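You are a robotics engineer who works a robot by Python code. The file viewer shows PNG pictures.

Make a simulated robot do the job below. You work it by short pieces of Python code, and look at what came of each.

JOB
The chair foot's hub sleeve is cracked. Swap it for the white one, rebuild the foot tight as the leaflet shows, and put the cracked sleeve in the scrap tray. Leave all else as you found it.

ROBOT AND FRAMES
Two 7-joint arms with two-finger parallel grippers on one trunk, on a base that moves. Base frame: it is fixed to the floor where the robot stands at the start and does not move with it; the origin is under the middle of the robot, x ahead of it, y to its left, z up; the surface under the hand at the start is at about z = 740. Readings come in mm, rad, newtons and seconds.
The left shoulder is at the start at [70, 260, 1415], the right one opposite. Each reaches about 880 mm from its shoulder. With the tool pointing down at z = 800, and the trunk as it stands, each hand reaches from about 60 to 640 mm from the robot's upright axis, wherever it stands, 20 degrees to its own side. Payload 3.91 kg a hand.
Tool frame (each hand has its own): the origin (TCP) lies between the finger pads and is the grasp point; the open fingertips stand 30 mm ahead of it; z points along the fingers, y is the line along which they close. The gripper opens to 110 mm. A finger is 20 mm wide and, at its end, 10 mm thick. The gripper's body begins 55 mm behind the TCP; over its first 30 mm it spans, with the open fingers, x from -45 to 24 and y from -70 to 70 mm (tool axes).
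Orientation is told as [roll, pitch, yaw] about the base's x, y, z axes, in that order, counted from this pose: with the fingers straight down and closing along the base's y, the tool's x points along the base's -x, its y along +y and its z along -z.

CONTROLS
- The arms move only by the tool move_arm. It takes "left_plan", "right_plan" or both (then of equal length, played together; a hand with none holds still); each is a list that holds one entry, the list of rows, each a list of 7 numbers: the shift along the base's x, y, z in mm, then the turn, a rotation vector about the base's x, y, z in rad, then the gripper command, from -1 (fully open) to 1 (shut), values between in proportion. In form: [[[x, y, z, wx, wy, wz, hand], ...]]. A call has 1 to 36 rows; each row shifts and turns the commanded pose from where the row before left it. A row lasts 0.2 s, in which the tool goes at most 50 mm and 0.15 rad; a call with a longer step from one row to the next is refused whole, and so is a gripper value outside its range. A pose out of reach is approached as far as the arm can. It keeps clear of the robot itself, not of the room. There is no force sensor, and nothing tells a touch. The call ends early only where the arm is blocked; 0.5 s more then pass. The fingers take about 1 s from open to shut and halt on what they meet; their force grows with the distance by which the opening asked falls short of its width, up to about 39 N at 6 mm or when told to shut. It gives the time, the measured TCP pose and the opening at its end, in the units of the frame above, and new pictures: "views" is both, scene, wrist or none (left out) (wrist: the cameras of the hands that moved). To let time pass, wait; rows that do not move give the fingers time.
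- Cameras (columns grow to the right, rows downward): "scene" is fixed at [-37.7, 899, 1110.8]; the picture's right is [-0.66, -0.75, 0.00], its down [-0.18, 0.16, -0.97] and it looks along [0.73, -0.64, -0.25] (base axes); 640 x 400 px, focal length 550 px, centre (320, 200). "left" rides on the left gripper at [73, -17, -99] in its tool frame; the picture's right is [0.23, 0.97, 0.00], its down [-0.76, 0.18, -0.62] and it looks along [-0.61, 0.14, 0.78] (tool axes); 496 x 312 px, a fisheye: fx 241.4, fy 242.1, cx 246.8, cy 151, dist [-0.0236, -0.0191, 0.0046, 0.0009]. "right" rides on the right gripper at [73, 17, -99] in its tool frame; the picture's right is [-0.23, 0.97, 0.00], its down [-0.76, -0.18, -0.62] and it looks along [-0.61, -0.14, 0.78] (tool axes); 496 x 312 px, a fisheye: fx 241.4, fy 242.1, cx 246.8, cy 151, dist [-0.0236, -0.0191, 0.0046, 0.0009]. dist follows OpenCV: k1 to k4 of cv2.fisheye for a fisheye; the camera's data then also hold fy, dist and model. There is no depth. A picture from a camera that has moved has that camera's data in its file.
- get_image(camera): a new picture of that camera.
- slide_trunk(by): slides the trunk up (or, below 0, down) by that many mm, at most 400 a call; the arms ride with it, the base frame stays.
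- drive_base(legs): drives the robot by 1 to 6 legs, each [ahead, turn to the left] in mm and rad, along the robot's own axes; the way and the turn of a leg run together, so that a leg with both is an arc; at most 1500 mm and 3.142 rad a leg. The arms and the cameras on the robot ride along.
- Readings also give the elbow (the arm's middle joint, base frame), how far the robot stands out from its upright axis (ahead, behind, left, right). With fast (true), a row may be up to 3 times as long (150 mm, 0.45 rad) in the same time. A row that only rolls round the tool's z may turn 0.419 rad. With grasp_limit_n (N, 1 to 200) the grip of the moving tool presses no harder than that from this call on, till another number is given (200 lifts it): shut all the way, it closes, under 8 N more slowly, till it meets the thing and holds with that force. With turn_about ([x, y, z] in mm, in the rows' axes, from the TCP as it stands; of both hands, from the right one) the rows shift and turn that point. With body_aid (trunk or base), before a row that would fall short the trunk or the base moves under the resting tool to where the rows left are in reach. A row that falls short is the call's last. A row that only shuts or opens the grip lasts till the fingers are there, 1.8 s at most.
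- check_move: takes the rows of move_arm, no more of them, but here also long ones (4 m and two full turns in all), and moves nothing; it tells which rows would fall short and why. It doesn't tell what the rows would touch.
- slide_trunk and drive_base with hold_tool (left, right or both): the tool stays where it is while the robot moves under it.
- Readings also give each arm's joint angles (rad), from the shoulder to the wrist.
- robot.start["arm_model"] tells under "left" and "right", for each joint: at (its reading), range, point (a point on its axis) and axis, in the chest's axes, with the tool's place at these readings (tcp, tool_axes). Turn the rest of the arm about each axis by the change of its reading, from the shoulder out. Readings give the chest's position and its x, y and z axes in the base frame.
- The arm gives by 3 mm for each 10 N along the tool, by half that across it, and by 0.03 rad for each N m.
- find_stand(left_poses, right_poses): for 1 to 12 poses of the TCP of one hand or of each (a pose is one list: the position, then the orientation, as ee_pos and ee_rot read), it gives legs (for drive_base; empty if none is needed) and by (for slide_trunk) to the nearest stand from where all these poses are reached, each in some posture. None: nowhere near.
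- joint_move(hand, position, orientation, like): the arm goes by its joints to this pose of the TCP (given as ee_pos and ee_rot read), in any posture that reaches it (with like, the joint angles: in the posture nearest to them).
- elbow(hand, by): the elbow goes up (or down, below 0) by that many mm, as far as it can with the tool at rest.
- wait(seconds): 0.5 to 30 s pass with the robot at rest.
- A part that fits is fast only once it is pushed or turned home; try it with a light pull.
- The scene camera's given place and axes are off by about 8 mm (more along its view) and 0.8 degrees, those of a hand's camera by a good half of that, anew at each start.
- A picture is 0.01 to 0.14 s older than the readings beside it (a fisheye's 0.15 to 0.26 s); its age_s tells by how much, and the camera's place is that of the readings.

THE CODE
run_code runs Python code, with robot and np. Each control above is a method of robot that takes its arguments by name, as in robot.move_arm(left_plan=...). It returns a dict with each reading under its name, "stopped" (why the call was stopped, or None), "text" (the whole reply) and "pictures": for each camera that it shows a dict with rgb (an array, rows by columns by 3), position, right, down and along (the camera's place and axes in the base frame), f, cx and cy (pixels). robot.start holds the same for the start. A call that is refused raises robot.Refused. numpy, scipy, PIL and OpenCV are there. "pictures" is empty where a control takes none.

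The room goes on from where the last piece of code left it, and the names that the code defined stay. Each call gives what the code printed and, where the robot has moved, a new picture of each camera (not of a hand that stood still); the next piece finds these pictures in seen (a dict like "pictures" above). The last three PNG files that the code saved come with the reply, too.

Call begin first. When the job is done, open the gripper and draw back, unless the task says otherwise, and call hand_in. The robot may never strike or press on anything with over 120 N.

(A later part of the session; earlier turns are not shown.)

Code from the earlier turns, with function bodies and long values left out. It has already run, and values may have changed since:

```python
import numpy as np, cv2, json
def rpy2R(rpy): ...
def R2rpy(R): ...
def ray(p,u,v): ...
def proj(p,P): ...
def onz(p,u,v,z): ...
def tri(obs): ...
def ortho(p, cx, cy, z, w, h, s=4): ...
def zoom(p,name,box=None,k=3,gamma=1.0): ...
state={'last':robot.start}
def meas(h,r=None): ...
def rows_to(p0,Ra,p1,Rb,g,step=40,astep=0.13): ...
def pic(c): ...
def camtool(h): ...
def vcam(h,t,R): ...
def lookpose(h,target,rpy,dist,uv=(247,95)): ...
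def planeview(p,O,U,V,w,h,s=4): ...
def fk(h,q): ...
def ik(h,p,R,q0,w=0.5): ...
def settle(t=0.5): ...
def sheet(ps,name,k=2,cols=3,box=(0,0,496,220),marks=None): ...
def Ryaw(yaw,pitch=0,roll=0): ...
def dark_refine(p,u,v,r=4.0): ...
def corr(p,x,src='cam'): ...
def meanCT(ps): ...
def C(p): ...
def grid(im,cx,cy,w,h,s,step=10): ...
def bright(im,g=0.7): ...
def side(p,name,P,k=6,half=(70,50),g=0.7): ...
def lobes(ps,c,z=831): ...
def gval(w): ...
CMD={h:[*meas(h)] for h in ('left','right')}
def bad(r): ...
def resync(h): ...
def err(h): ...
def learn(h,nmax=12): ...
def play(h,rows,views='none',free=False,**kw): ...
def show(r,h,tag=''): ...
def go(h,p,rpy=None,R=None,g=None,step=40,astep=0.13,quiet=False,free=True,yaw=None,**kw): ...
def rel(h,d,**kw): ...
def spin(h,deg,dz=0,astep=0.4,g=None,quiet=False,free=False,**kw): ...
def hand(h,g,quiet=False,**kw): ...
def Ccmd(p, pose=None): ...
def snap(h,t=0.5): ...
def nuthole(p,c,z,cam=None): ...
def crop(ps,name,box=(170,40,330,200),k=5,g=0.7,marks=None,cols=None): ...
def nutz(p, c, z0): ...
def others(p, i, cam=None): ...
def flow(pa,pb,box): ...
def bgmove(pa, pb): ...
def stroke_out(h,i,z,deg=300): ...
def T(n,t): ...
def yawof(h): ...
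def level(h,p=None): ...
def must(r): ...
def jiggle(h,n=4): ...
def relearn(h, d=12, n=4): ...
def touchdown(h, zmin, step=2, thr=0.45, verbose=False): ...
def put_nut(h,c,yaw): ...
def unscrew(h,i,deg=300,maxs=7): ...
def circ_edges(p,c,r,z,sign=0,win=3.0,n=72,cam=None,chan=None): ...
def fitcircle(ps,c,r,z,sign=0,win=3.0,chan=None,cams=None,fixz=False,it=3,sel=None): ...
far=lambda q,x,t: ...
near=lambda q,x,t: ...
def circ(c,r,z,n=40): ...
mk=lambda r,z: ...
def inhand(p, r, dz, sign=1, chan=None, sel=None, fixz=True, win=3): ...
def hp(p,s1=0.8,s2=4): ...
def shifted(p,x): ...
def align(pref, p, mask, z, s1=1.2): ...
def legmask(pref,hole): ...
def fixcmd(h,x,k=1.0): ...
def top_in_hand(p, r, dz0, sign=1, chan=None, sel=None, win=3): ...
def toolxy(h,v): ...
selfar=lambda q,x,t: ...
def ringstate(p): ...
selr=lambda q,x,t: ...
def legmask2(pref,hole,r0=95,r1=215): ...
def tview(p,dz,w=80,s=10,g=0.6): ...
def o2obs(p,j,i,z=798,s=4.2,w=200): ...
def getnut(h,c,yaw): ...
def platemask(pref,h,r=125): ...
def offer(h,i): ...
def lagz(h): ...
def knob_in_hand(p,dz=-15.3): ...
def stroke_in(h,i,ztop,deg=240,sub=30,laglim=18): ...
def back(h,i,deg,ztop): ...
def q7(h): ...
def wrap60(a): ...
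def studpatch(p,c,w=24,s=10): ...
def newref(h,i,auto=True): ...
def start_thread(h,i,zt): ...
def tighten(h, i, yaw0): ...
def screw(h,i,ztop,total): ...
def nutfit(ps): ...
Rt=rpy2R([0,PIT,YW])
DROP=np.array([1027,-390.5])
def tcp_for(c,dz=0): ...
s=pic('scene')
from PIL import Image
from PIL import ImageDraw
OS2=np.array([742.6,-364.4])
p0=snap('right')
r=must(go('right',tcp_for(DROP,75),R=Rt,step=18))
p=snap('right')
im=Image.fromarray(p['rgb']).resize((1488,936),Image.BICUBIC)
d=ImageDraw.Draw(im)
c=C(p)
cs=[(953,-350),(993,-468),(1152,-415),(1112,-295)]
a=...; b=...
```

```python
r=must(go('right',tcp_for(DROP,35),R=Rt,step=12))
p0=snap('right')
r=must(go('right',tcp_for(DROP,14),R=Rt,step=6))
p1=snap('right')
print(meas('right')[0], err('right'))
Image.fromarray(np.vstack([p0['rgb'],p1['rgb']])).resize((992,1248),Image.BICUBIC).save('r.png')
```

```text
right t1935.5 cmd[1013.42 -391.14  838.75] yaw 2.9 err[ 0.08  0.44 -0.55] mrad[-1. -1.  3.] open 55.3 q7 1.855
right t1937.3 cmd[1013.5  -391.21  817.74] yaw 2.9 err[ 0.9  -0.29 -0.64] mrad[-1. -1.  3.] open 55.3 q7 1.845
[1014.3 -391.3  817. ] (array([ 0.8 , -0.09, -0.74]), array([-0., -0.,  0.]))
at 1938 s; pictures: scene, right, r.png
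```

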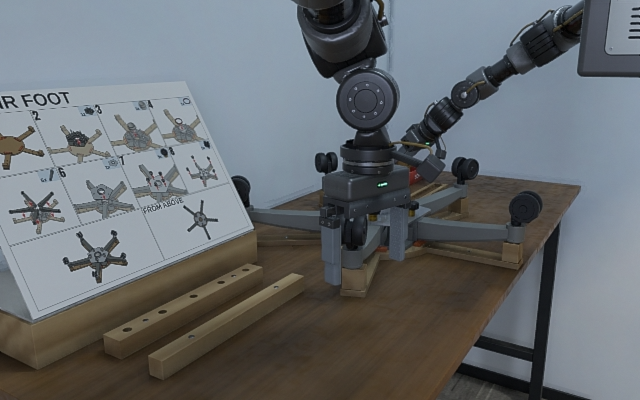

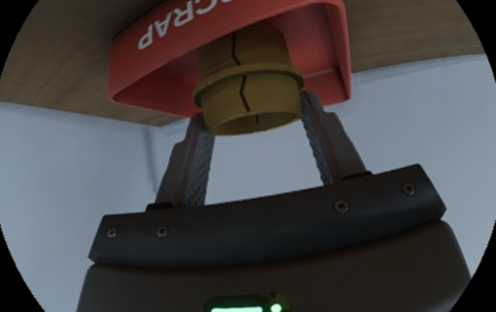

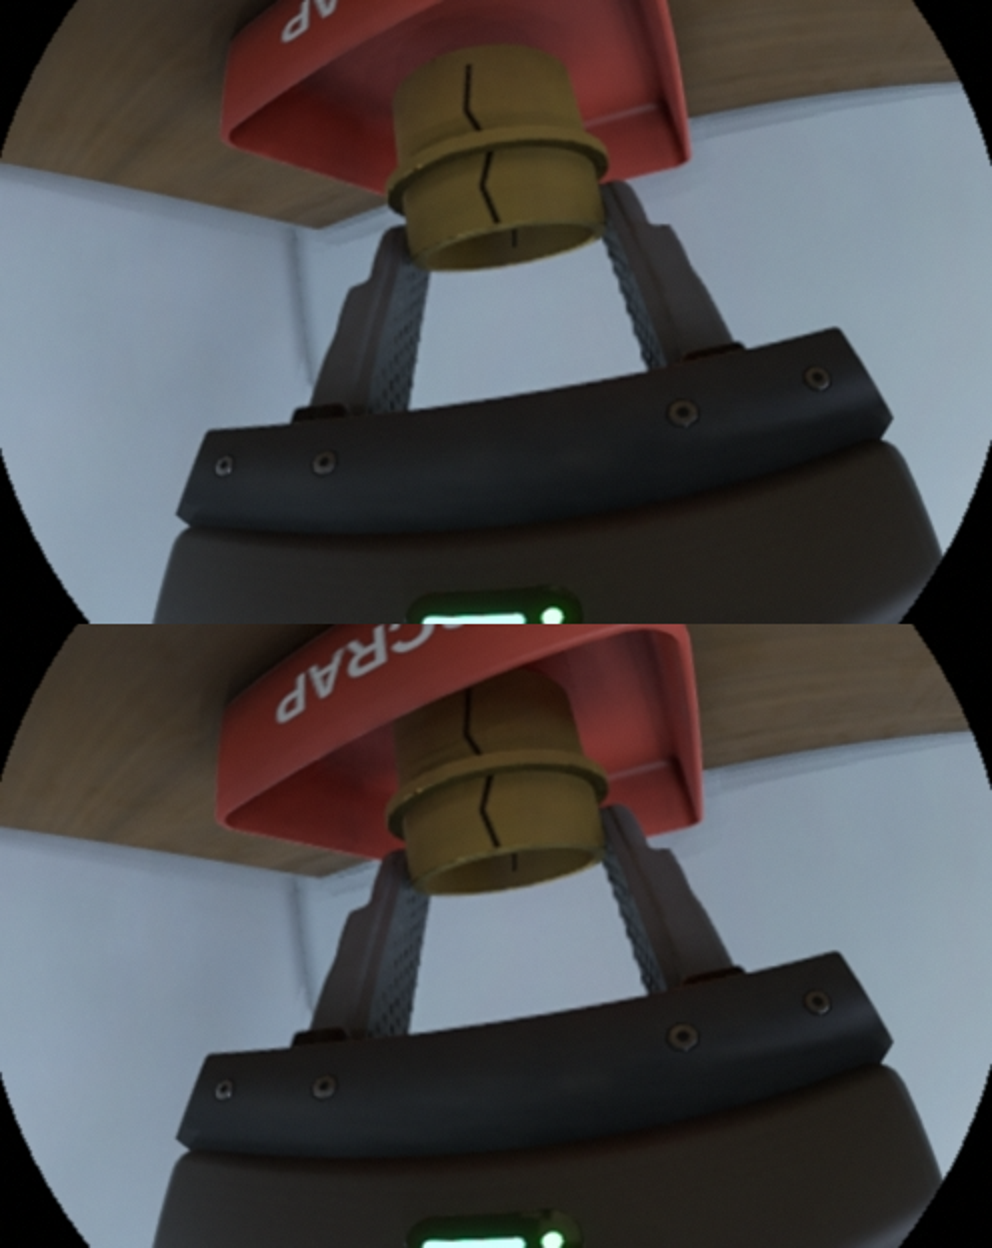

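```python
z=touchdown('right',804.5,verbose=True)
print(z, meas('right')[0], err('right'))
p1=snap('right')
Image.fromarray(p1['rgb']).resize((992,624),Image.BICUBIC).save('r.png')
```

```text
815.7 816.6
813.7 813.4
811.7 812.1
809.7 809.7
807.7 808.8
805.7 808.7
808.7 [1015.1 -391.6  808.7] (array([ 1.6 , -0.39,  2.96]), array([-0., -0.,  0.]))
at 1944 s; pictures: scene, right, r.png
```

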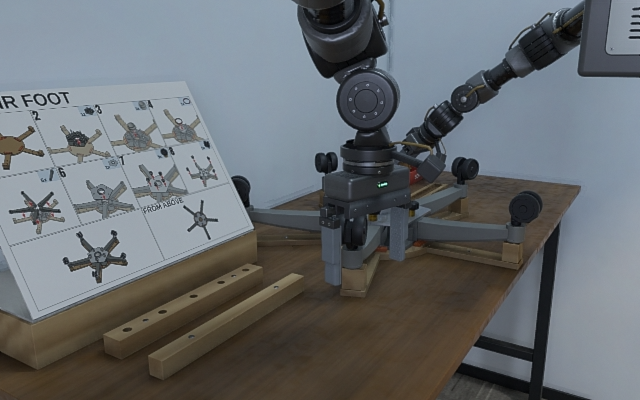

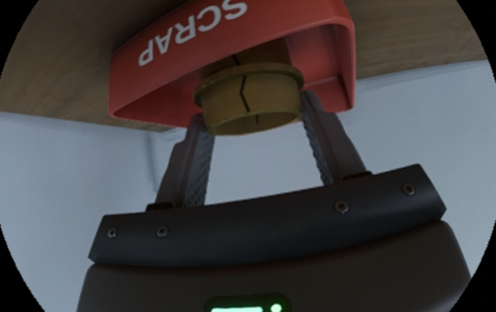

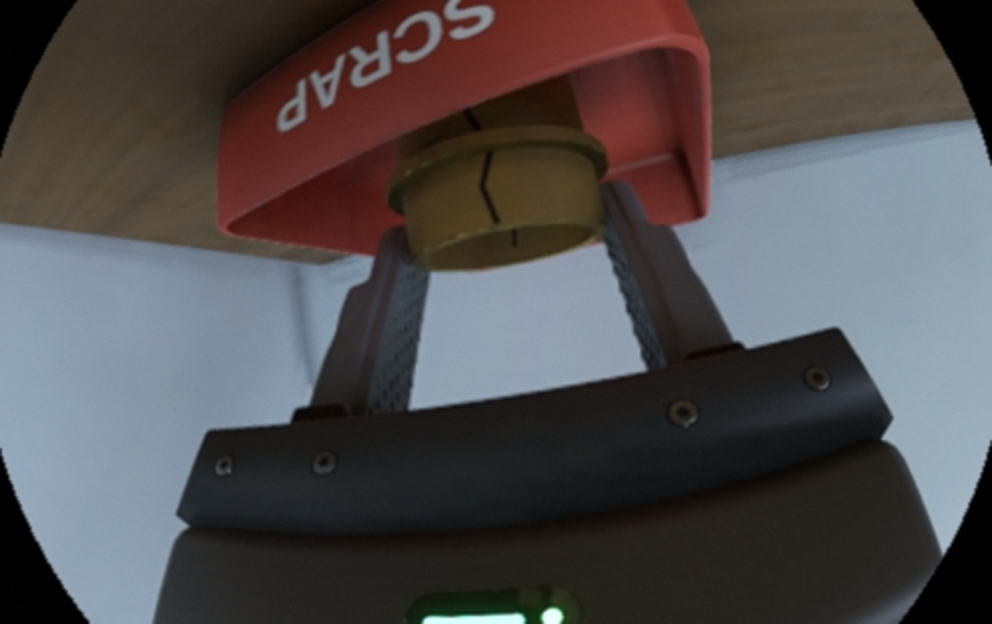

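```python
r=rel('right',[0.8,0,2.3],free=False)
r=hand('right',gval(76))
p0=snap('right')
r=must(go('right',tcp_for(DROP,30),R=Rt,step=7))
r=must(go('right',tcp_for(DROP,75)+[-30,0,0],R=Rt,step=15))
r=must(go('right',[930,-380,905],rpy=[0,-0.6,0.05],g=-1,step=20,grasp_limit_n=200))
p1=snap('right')
Image.fromarray(np.vstack([p0['rgb'],p1['rgb']])).resize((992,1248),Image.BICUBIC).save('r.png')
```

```text
right t1944.7 cmd[1014.3  -391.21  808.04] yaw 2.9 err[ 0.8  -0.29  0.76] mrad[-1. -2.  1.] open 55.3 q7 1.84
right t1945.5 cmd[1014.3  -391.21  808.04] yaw 2.9 err[ 0.9  -0.29  0.56] mrad[-9.  5. -2.] open 75.5 q7 1.838
right t1947.2 cmd[1013.29 -391.16  833.83] yaw 2.9 err[-1.39  0.26  0.37] mrad[-7.  4.  0.] open 75.5 q7 1.857
right t1948.6 cmd[ 983.47 -391.16  878.83] yaw 2.9 err[0.53 0.26 0.37] mrad[-9.  4. -1.] open 75.5 q7 1.873
right t1950.4 cmd[ 930.   -379.93  905.01] yaw 2.9 err[0.   0.82 0.09] mrad[1. 0. 1.] open 109.8 q7 2.049
at 1951 s; pictures: scene, right, r.png
```

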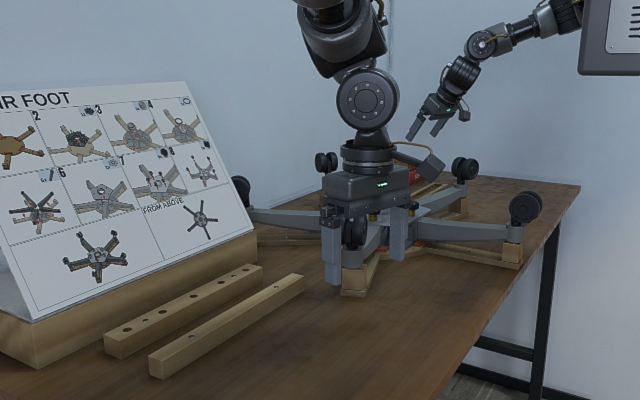

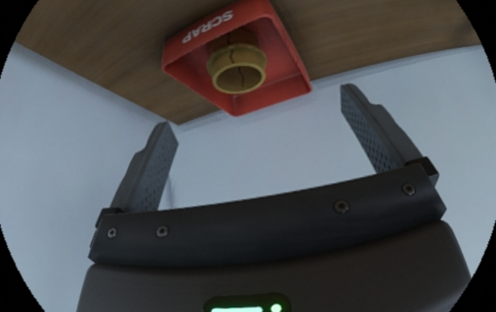

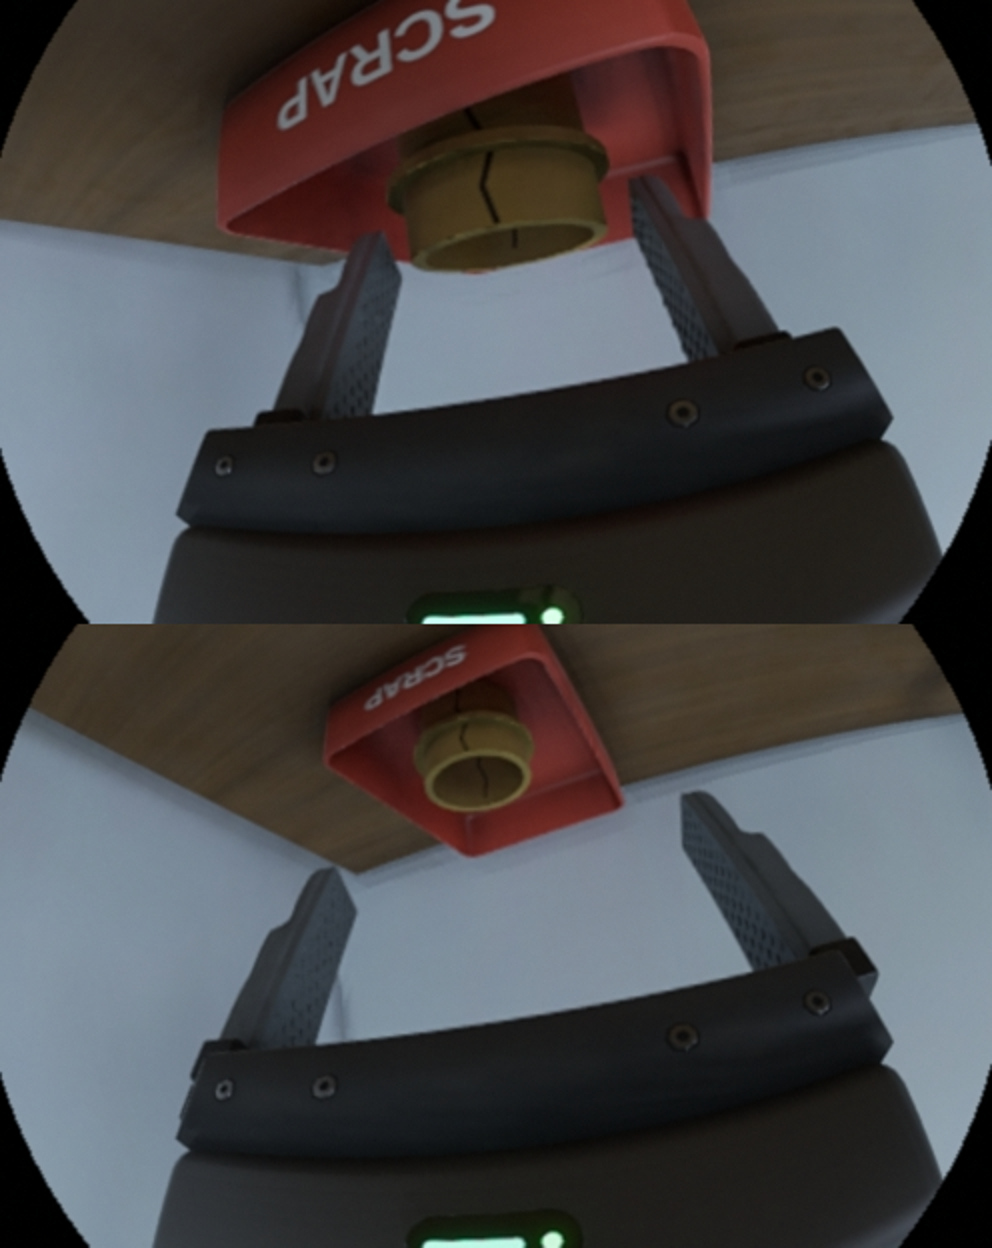

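```python
r=must(go('right',[760,-320,930],rpy=[0,-0.3,0.1],step=30))
r=robot.slide_trunk(by=150)
print(r['text'][:1500])
resync('right'); resync('left')
print(meas('left')[0], meas('right')[0])
```

```text
right t1952.9 cmd[ 759.95 -319.99  930.07] yaw 5.7 err[-0.55  0.09  0.73] mrad[1. 1. 0.] open 109.8 q7 2.604
time: 1955.2
left_ee_pos: [430.4, 398.9, 1019.9]
left_ee_rot: [0.0, 0.002, -0.001]
left_opening: 109.9
left_joint angles: [1.428, 1.007, -1.977, 2.279, -1.206, -0.393, 2.494]
left_elbow: [328.3, 592.1, 1366.3]
right_ee_pos: [759.4, -317.8, 1077.8]
right_ee_rot: [0.003, -0.293, 0.1]
right_opening: 109.8
right_joint angles: [1.433, 1.201, -1.7, 2.107, -1.22, -0.431, 2.606]
right_elbow: [604.3, -541.3, 1388.1]
trunk travel left (down, up): [-925.0, 15.0]
robot x, y, heading: [205.2, -34.8, 0.289]
stands out: [475.0, 284.0, 638.0, 674.0]
chest position: [211.1, -32.2, 1415.3]
chest axes: [[0.9582, 0.2861, -0.0005], [-0.2861, 0.9582, 0.0], [0.0004, 0.0001, 1.0]]
[430.8 398.7 869.5] [ 759.4 -319.9  930.8]
at 1955 s; pictures: scene, right, left
```

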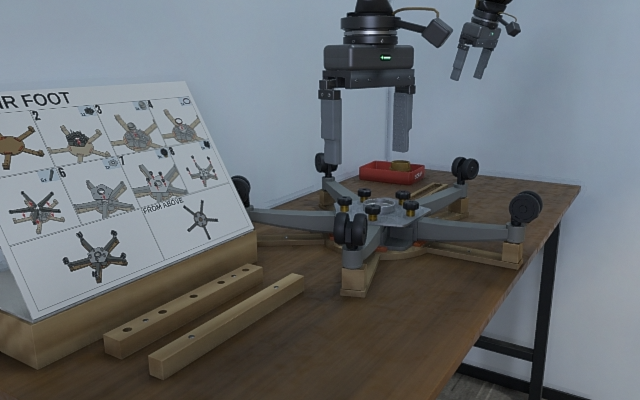

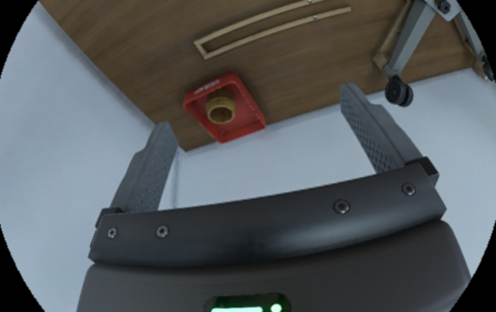

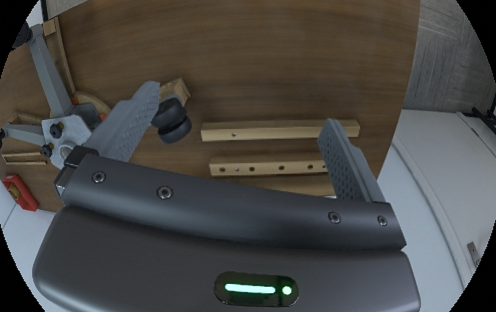

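```python
state['last']=robot.wait(seconds=0.5)
resync('right'); resync('left')
print(meas('left')[0], meas('right')[0], CMD['left'][0], CMD['right'][0])
assert CMD['right'][0][2]>1050
r=must(go('right',[700,60,1040],rpy=[0,0,0.3],step=35))
r=must(go('right',[715,85,960],rpy=[0,0,0.3],step=20))
p=snap('right')
Image.fromarray(p['rgb']).resize((1488,936),Image.BICUBIC).save('r.png')
r=must(go('right',[660,20,1060],rpy=[0,0,0.3],step=30))
r=must(go('right',[590,-220,1080],rpy=[0,0,0.3],step=35))
s=pic('scene')
s0=robot.start['pictures']['scene']['rgb']
box=(150,120,600,400)
a=Image.fromarray(s0).crop(box).resize((1125,700),Image.BICUBIC); b=Image.fromarray(s['rgb']).crop(box).resize((1125,700),Image.BICUBIC)
Image.fromarray(np.vstack([np.array(a),np.array(b)])).save('s.png')
```

```text
[ 430.1  398.9 1020.2] [ 760.4 -318.9 1079.8] [ 430.1  398.9 1020.2] [ 760.4 -318.9 1079.8]
!!! None ['right hand out of reach, approached as far as the arm can: row 7 (row 7: joint 5, 7 at its end (1 is at the shoulder); short by 12.0 mm and 0.0 rad)'] err [  27.9 -169.6   17.5] [ 0.03 -0.12 -0.08]
right t1958.1 cmd[ 727.9 -109.6 1057.5] yaw 12.7 err[0. 0. 0.] mrad[0. 0. 0.] open 109.8 q7 3.004
Traceback (most recent call last):
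  File "code102", line 5, in <module>
    r=must(go('right',[700,60,1040],rpy=[0,0,0.3],step=35))
  File "code36", line 7, in must
    if not r['ok']: raise RuntimeError('move fell short')
                    ^^^^^^^^^^^^^^^^^^^^^^^^^^^^^^^^^^^^^
RuntimeError: move fell short
at 1958 s; pictures: scene, right
```

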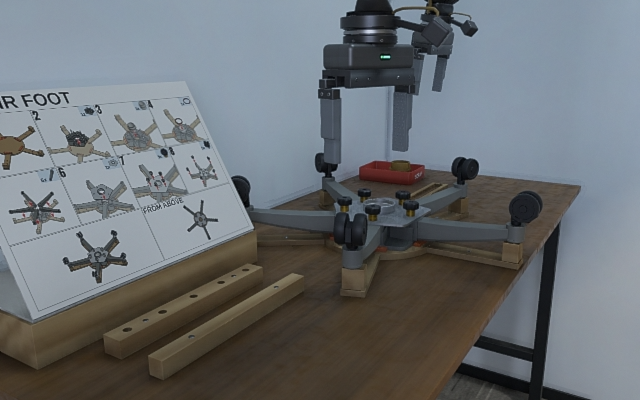

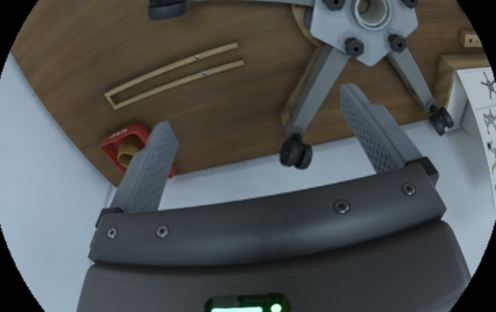

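```python
r=must(go('right',[700,-110,1040],rpy=[0,0,1.0],step=30))
r=must(go('right',[655,10,980],rpy=[0,0,1.0],step=25))
p=snap('right')
Image.fromarray(p['rgb']).resize((1488,936),Image.BICUBIC).save('r.png')
r=must(go('right',[620,-120,1060],rpy=[0,0,0.9],step=30))
r=must(go('right',[590,-250,1060],rpy=[0,0,0.5],step=35))
s=pic('scene')
s0=robot.start['pictures']['scene']['rgb']
box=(150,120,600,400)
a=Image.fromarray(s0).crop(box).resize((1125,700),Image.BICUBIC); b=Image.fromarray(s['rgb']).crop(box).resize((1125,700),Image.BICUBIC)
Image.fromarray(np.vstack([np.array(a),np.array(b)])).save('s.png')
```

```text
right t1959.9 cmd[ 699.3  -110.75 1040.65] yaw 57.2 err[-0.7  -0.75  0.65] mrad[ 3. -4. -3.] open 109.8 q7 2.278
right t1961.6 cmd[655.37  10.3  979.8 ] yaw 57.2 err[ 0.73  0.6  -0.4 ] mrad[ 2.  0. -3.] open 109.8 q7 2.402
right t1963.7 cmd[ 620.07 -119.85 1060.15] yaw 51.5 err[0.23 0.45 0.45] mrad[ 1. -2. -4.] open 109.8 q7 2.717
right t1965.9 cmd[ 590.34 -249.84 1060.08] yaw 28.7 err[1.36 0.64 0.32] mrad[ 0. -1.  1.] open 109.8 q7 2.885
at 1966 s; pictures: scene, right, r.png, s.png
```

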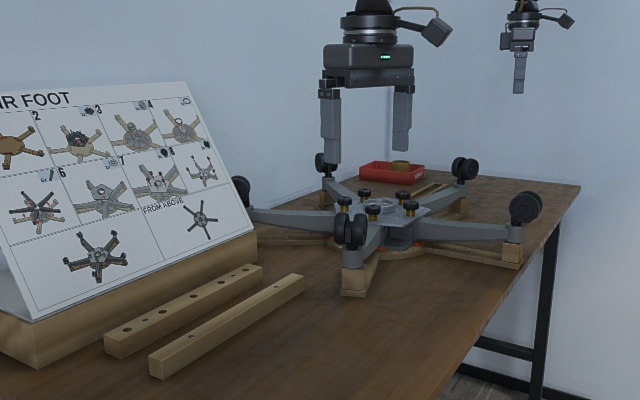

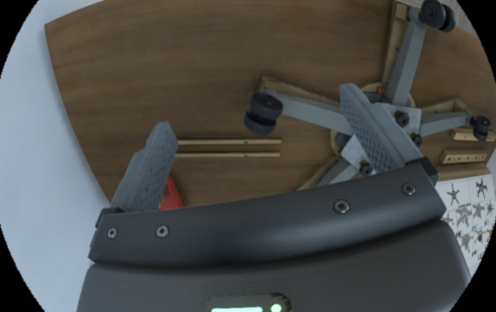

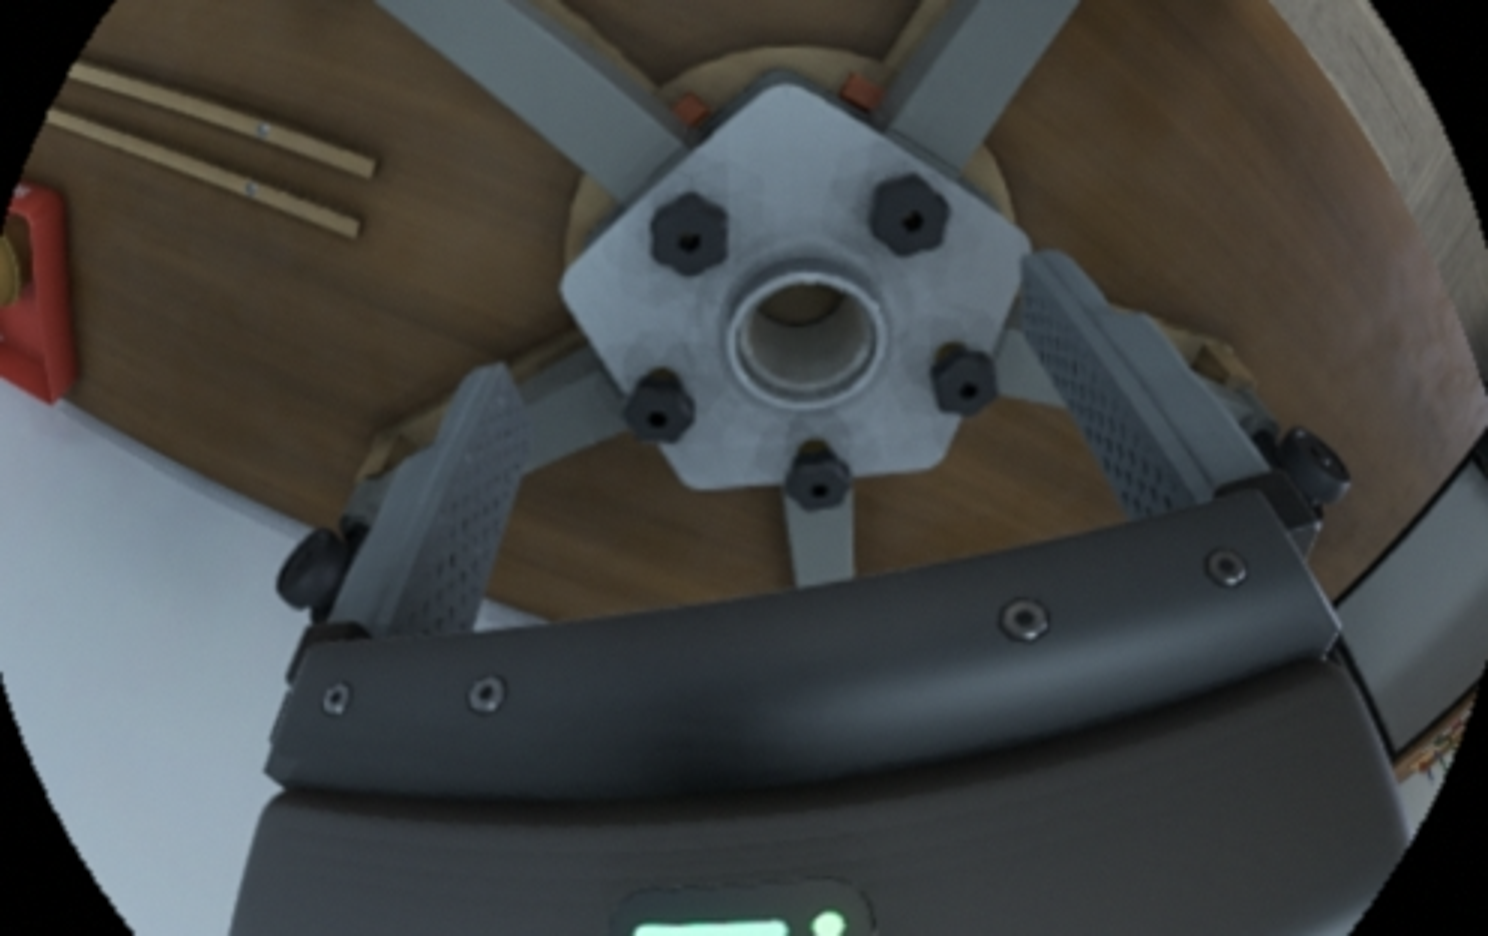

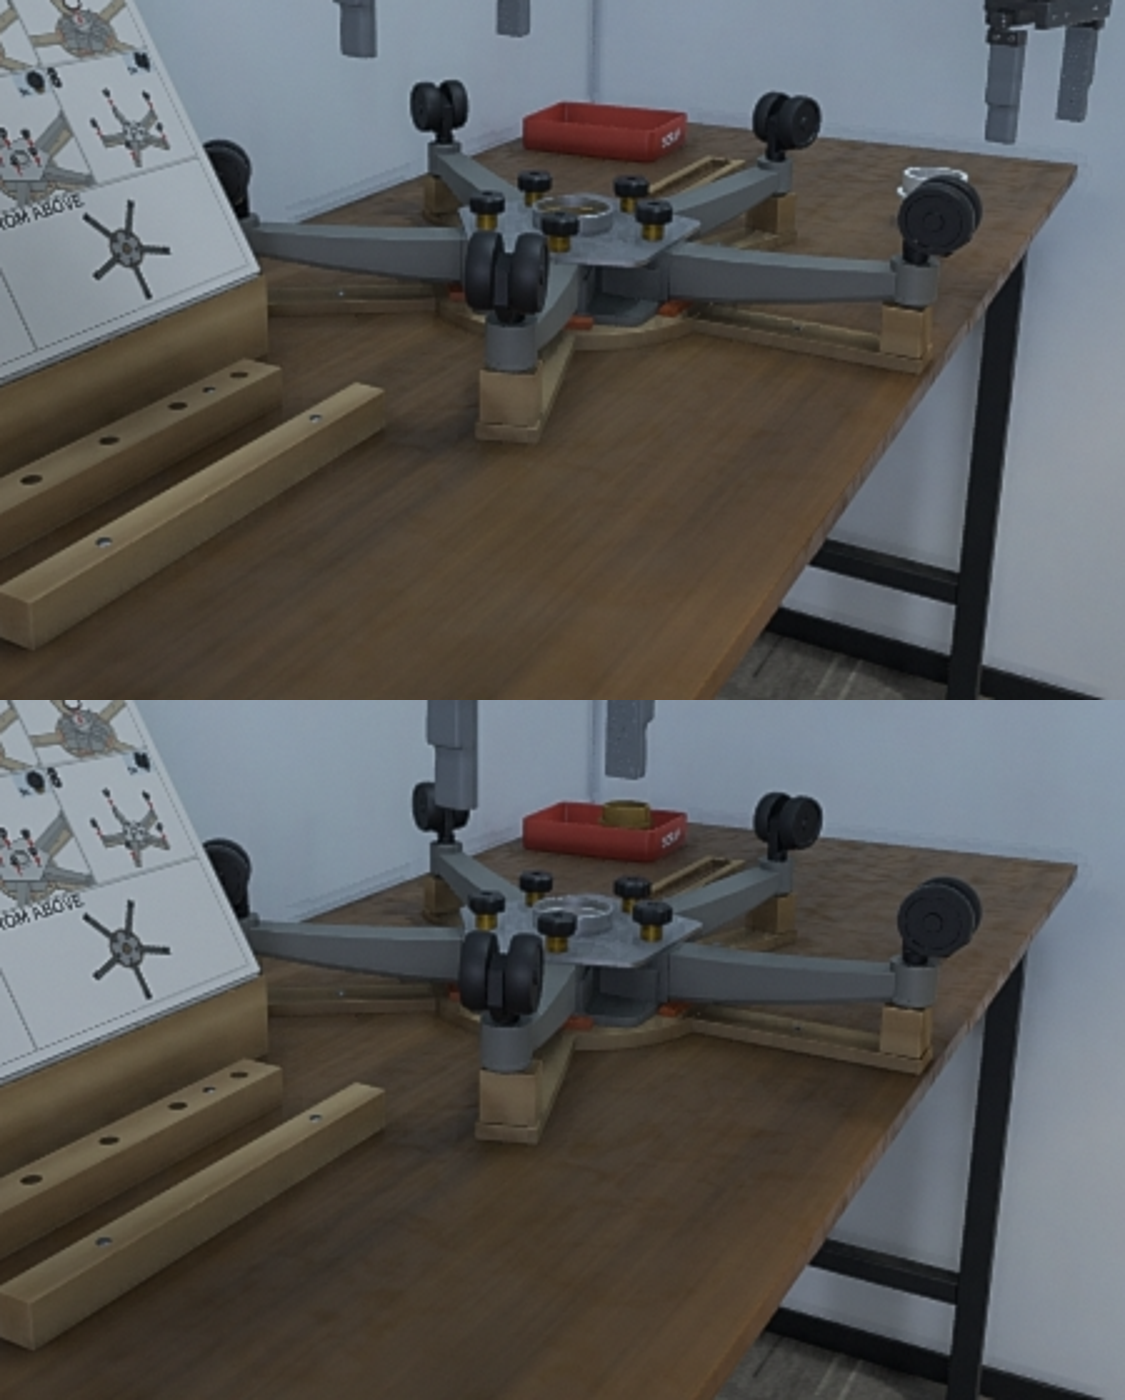

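Request:
hand_in()

```text
Handed in.
```

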